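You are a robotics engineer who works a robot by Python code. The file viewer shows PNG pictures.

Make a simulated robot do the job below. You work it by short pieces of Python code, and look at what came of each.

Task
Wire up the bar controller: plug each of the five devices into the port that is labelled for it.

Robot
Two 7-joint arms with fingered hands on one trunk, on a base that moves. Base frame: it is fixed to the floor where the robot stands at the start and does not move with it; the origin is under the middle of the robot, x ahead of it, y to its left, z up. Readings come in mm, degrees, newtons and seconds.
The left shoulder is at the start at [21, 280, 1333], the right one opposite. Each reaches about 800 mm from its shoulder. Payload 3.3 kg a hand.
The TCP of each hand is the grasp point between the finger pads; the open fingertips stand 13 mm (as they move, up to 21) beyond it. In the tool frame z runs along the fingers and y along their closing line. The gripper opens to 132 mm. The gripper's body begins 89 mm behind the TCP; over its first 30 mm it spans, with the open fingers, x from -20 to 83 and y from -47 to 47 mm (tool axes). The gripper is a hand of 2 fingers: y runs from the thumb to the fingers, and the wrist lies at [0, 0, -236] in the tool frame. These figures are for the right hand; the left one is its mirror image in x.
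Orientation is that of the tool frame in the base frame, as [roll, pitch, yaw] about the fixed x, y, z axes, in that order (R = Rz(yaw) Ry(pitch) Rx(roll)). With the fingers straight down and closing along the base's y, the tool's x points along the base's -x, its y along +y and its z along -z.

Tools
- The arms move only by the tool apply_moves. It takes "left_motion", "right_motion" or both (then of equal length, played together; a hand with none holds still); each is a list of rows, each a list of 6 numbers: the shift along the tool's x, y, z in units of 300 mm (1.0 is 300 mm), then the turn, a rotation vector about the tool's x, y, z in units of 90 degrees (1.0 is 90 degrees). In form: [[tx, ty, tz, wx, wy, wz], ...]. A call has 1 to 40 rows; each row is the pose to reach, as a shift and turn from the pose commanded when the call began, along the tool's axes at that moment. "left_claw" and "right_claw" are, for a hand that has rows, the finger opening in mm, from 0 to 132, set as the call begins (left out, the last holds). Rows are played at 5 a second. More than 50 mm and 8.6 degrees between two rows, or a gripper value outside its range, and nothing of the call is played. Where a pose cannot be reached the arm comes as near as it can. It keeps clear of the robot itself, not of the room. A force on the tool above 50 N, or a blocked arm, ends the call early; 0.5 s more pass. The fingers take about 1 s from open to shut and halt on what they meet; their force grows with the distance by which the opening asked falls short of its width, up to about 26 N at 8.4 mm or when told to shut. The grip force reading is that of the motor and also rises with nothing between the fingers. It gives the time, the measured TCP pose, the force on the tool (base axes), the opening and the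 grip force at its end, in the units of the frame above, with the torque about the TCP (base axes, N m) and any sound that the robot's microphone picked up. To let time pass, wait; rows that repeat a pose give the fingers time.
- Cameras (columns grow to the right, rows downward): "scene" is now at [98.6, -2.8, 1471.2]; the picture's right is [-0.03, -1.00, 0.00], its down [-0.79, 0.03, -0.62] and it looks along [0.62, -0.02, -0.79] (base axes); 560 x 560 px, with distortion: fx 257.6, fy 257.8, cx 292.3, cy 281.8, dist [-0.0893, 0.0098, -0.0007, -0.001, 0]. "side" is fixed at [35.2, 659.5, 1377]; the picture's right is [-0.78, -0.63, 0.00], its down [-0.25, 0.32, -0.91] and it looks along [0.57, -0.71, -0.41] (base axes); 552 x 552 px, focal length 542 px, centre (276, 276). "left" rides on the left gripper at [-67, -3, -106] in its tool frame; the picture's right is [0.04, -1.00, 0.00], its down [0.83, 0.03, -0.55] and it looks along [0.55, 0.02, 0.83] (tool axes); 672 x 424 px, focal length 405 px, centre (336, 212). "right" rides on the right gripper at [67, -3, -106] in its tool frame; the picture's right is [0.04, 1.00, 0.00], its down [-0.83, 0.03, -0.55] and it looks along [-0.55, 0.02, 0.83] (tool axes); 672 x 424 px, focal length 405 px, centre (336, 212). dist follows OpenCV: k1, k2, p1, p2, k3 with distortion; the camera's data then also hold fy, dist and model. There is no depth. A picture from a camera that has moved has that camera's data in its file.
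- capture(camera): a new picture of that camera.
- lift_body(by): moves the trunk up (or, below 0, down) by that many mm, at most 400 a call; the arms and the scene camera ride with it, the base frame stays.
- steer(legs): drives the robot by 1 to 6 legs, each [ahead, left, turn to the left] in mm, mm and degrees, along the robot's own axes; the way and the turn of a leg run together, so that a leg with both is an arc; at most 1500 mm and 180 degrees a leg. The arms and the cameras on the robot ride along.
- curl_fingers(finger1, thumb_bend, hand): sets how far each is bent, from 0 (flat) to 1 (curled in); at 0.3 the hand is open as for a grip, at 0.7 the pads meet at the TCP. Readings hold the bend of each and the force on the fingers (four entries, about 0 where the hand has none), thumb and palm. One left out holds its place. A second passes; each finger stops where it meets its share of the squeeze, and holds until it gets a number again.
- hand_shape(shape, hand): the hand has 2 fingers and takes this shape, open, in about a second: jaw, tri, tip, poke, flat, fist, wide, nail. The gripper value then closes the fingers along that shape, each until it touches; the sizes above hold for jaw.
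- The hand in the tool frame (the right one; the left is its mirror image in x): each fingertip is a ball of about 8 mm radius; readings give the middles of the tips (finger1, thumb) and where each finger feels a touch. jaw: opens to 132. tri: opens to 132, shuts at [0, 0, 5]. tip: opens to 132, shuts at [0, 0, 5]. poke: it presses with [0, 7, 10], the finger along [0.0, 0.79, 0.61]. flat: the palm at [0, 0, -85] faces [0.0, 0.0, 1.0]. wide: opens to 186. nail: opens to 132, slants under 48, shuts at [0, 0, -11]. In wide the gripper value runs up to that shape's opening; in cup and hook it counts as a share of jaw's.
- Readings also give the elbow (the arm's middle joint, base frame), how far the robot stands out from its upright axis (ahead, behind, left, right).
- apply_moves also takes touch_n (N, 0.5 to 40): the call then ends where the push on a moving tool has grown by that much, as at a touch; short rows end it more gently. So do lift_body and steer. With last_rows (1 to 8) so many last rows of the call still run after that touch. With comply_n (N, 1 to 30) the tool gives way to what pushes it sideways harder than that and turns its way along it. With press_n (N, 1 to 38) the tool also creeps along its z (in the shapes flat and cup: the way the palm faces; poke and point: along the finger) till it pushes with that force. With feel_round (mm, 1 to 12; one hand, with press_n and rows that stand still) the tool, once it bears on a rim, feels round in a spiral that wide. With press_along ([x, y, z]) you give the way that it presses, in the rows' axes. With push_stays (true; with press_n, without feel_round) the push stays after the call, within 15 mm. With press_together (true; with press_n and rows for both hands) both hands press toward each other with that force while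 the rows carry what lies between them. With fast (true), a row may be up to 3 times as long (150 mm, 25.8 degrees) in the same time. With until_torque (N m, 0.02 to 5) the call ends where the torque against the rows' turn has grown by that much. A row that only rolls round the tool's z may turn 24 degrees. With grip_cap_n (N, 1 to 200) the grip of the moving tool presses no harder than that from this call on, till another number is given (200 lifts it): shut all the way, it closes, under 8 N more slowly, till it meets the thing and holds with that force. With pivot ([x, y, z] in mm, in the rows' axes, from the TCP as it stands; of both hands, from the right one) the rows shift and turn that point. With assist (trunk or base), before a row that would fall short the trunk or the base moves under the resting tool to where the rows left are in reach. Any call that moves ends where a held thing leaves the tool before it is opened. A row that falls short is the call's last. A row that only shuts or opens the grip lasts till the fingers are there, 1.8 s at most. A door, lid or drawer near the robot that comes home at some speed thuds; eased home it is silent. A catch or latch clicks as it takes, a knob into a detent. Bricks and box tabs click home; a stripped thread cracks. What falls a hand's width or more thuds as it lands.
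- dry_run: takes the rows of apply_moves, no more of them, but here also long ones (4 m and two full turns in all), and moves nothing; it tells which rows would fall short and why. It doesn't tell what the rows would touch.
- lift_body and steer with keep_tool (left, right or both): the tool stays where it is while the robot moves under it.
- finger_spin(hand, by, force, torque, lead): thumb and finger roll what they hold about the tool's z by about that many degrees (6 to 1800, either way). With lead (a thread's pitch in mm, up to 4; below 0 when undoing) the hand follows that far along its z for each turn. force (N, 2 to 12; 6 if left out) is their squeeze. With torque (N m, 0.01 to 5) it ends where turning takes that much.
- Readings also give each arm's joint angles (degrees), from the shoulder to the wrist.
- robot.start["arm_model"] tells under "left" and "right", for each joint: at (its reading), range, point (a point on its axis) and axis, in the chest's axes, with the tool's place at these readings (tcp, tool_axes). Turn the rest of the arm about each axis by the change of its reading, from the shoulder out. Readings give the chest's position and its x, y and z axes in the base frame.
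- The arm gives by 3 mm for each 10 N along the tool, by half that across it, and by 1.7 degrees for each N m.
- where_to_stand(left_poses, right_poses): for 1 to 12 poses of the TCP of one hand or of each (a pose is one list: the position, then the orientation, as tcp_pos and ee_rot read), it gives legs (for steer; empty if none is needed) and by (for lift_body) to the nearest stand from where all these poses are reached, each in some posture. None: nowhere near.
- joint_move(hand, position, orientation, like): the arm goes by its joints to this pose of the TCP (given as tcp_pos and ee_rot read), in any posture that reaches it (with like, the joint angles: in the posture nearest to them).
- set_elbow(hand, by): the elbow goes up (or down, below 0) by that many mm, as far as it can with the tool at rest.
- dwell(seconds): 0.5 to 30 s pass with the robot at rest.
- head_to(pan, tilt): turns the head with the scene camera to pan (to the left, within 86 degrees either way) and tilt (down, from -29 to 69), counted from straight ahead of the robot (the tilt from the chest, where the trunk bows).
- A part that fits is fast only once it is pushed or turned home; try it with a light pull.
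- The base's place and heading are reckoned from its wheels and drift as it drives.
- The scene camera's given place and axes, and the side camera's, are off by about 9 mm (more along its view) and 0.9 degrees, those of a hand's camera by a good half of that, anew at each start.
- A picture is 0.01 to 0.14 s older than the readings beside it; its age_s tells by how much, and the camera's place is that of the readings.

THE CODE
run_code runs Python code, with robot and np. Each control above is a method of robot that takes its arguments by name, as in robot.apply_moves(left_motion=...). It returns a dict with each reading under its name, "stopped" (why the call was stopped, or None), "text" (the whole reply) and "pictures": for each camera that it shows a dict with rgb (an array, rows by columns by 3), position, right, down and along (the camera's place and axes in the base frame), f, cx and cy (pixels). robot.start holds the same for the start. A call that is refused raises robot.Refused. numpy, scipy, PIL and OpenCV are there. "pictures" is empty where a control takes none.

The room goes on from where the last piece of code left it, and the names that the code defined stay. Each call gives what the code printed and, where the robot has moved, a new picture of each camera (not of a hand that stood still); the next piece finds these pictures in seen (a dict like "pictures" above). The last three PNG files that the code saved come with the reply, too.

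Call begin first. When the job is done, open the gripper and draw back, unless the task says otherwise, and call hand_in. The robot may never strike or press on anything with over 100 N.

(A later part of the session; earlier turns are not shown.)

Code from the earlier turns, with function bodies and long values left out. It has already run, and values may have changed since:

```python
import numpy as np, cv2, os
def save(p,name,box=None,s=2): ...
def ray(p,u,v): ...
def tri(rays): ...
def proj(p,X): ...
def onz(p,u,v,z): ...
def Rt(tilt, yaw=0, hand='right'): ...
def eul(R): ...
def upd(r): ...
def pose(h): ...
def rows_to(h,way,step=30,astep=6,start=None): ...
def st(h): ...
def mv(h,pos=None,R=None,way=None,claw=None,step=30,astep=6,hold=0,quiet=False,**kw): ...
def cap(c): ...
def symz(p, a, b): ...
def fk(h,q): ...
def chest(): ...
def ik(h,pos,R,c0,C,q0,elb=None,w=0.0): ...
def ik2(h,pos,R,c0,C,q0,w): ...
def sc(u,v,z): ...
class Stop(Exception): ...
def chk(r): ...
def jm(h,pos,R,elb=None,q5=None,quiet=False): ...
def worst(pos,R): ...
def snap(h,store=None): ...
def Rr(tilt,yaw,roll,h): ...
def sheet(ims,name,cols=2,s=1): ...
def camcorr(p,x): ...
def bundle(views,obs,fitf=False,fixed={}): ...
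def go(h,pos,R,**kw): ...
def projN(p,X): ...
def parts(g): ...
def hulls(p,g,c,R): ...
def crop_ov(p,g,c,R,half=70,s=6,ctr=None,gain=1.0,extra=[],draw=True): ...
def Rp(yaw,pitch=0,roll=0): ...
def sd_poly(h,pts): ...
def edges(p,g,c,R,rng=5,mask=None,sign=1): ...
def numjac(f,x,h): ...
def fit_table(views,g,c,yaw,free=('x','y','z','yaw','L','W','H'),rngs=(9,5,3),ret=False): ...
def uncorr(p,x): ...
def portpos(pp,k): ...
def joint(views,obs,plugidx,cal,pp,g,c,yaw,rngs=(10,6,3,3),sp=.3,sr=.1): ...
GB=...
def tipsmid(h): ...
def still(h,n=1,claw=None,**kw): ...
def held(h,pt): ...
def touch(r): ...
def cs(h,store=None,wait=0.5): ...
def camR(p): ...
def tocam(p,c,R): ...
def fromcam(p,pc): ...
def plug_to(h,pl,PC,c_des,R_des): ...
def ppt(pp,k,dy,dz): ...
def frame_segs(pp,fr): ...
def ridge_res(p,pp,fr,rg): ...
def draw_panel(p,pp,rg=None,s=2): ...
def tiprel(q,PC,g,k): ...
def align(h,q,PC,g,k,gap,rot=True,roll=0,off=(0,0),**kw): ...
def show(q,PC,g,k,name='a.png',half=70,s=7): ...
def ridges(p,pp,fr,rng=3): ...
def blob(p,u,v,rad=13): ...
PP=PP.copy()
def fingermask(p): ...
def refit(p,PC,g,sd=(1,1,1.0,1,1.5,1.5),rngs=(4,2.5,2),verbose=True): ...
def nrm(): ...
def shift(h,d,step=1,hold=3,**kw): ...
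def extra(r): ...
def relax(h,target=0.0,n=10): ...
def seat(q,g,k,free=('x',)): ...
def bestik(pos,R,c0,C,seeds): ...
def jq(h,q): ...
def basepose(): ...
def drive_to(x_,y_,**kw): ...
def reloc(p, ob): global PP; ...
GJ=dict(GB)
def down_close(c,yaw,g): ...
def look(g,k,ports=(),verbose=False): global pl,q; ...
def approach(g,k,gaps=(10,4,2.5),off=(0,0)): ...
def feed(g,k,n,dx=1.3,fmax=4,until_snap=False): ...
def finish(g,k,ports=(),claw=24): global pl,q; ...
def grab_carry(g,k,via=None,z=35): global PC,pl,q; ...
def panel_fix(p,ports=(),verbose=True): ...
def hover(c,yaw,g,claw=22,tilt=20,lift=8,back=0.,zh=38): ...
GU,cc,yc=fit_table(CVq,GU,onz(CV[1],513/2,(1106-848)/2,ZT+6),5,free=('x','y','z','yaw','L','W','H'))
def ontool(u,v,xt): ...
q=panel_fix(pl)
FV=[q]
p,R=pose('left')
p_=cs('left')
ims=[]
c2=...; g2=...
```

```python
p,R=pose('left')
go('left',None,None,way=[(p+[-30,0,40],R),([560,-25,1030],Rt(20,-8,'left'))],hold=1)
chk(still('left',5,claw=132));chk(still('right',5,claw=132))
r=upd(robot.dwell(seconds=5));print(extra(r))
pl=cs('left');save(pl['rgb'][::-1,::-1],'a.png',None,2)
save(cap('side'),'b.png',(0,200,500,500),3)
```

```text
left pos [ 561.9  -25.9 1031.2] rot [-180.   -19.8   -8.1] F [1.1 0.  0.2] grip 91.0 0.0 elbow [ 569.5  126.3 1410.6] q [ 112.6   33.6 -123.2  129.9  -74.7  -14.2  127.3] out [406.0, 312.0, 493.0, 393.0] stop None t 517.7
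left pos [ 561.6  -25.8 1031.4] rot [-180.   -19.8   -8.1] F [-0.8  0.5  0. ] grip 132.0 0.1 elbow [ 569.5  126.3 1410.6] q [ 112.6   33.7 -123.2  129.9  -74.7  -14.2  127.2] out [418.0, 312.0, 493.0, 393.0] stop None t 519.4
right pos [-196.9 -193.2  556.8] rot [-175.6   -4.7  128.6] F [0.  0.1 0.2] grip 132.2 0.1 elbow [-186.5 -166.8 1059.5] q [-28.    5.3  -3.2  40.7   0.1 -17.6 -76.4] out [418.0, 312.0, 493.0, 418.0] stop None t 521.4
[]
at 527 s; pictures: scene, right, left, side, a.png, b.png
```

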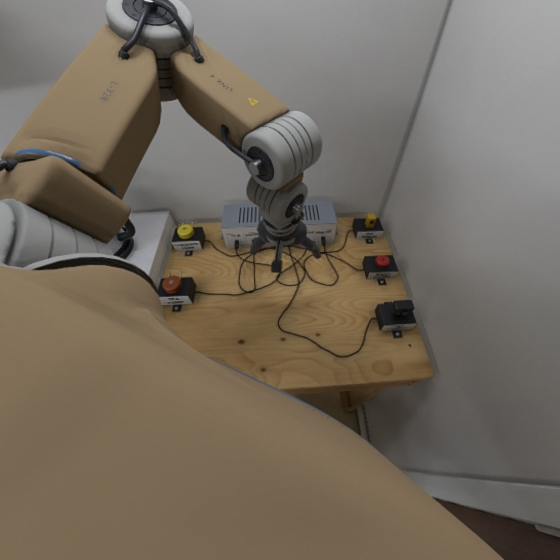

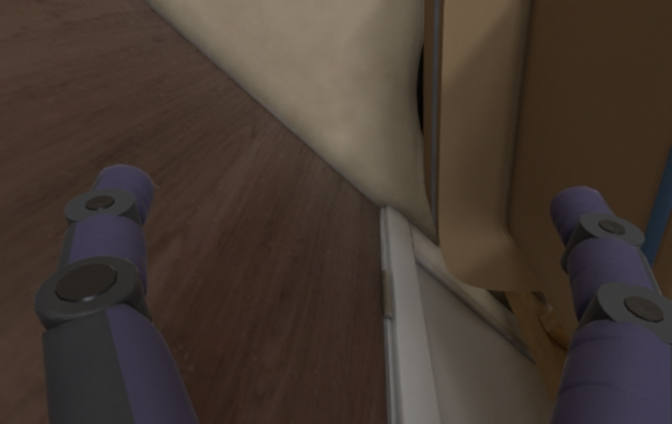

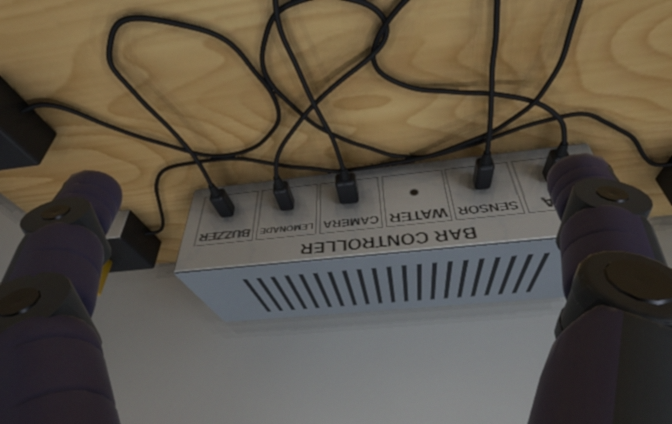

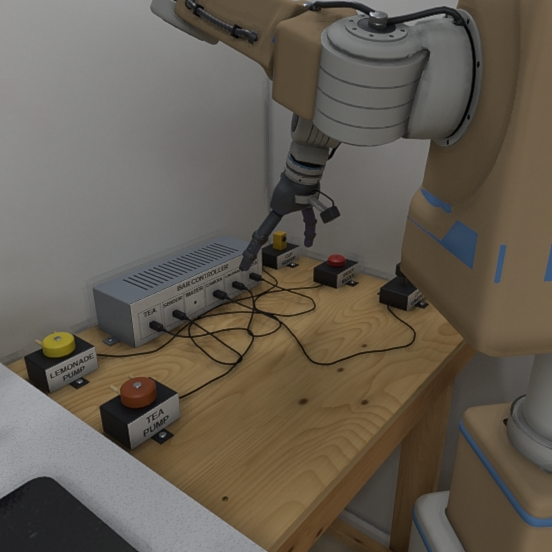

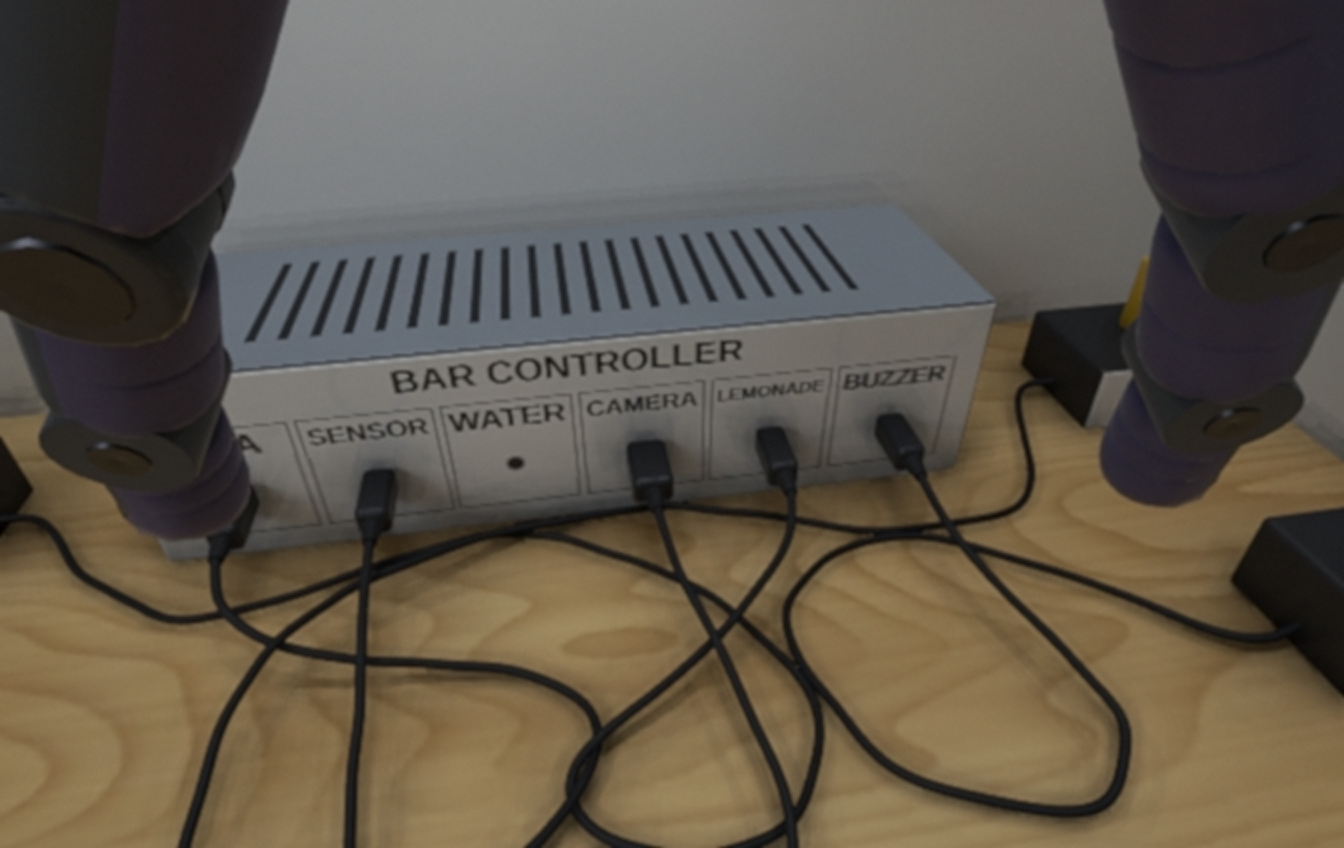

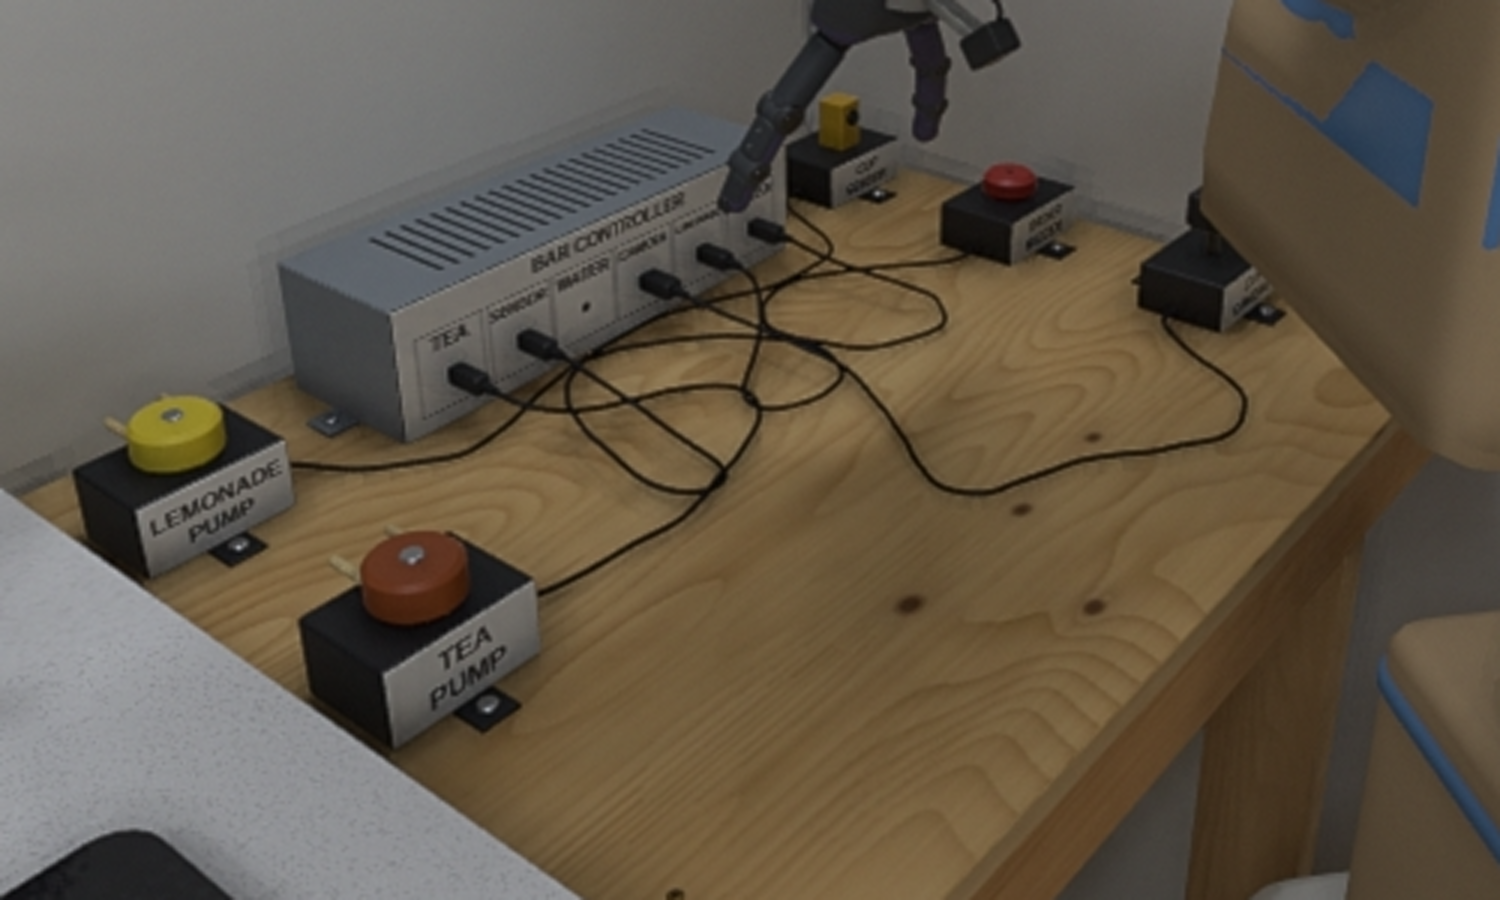

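Request:
hand_in()

```text
Handed in.
```

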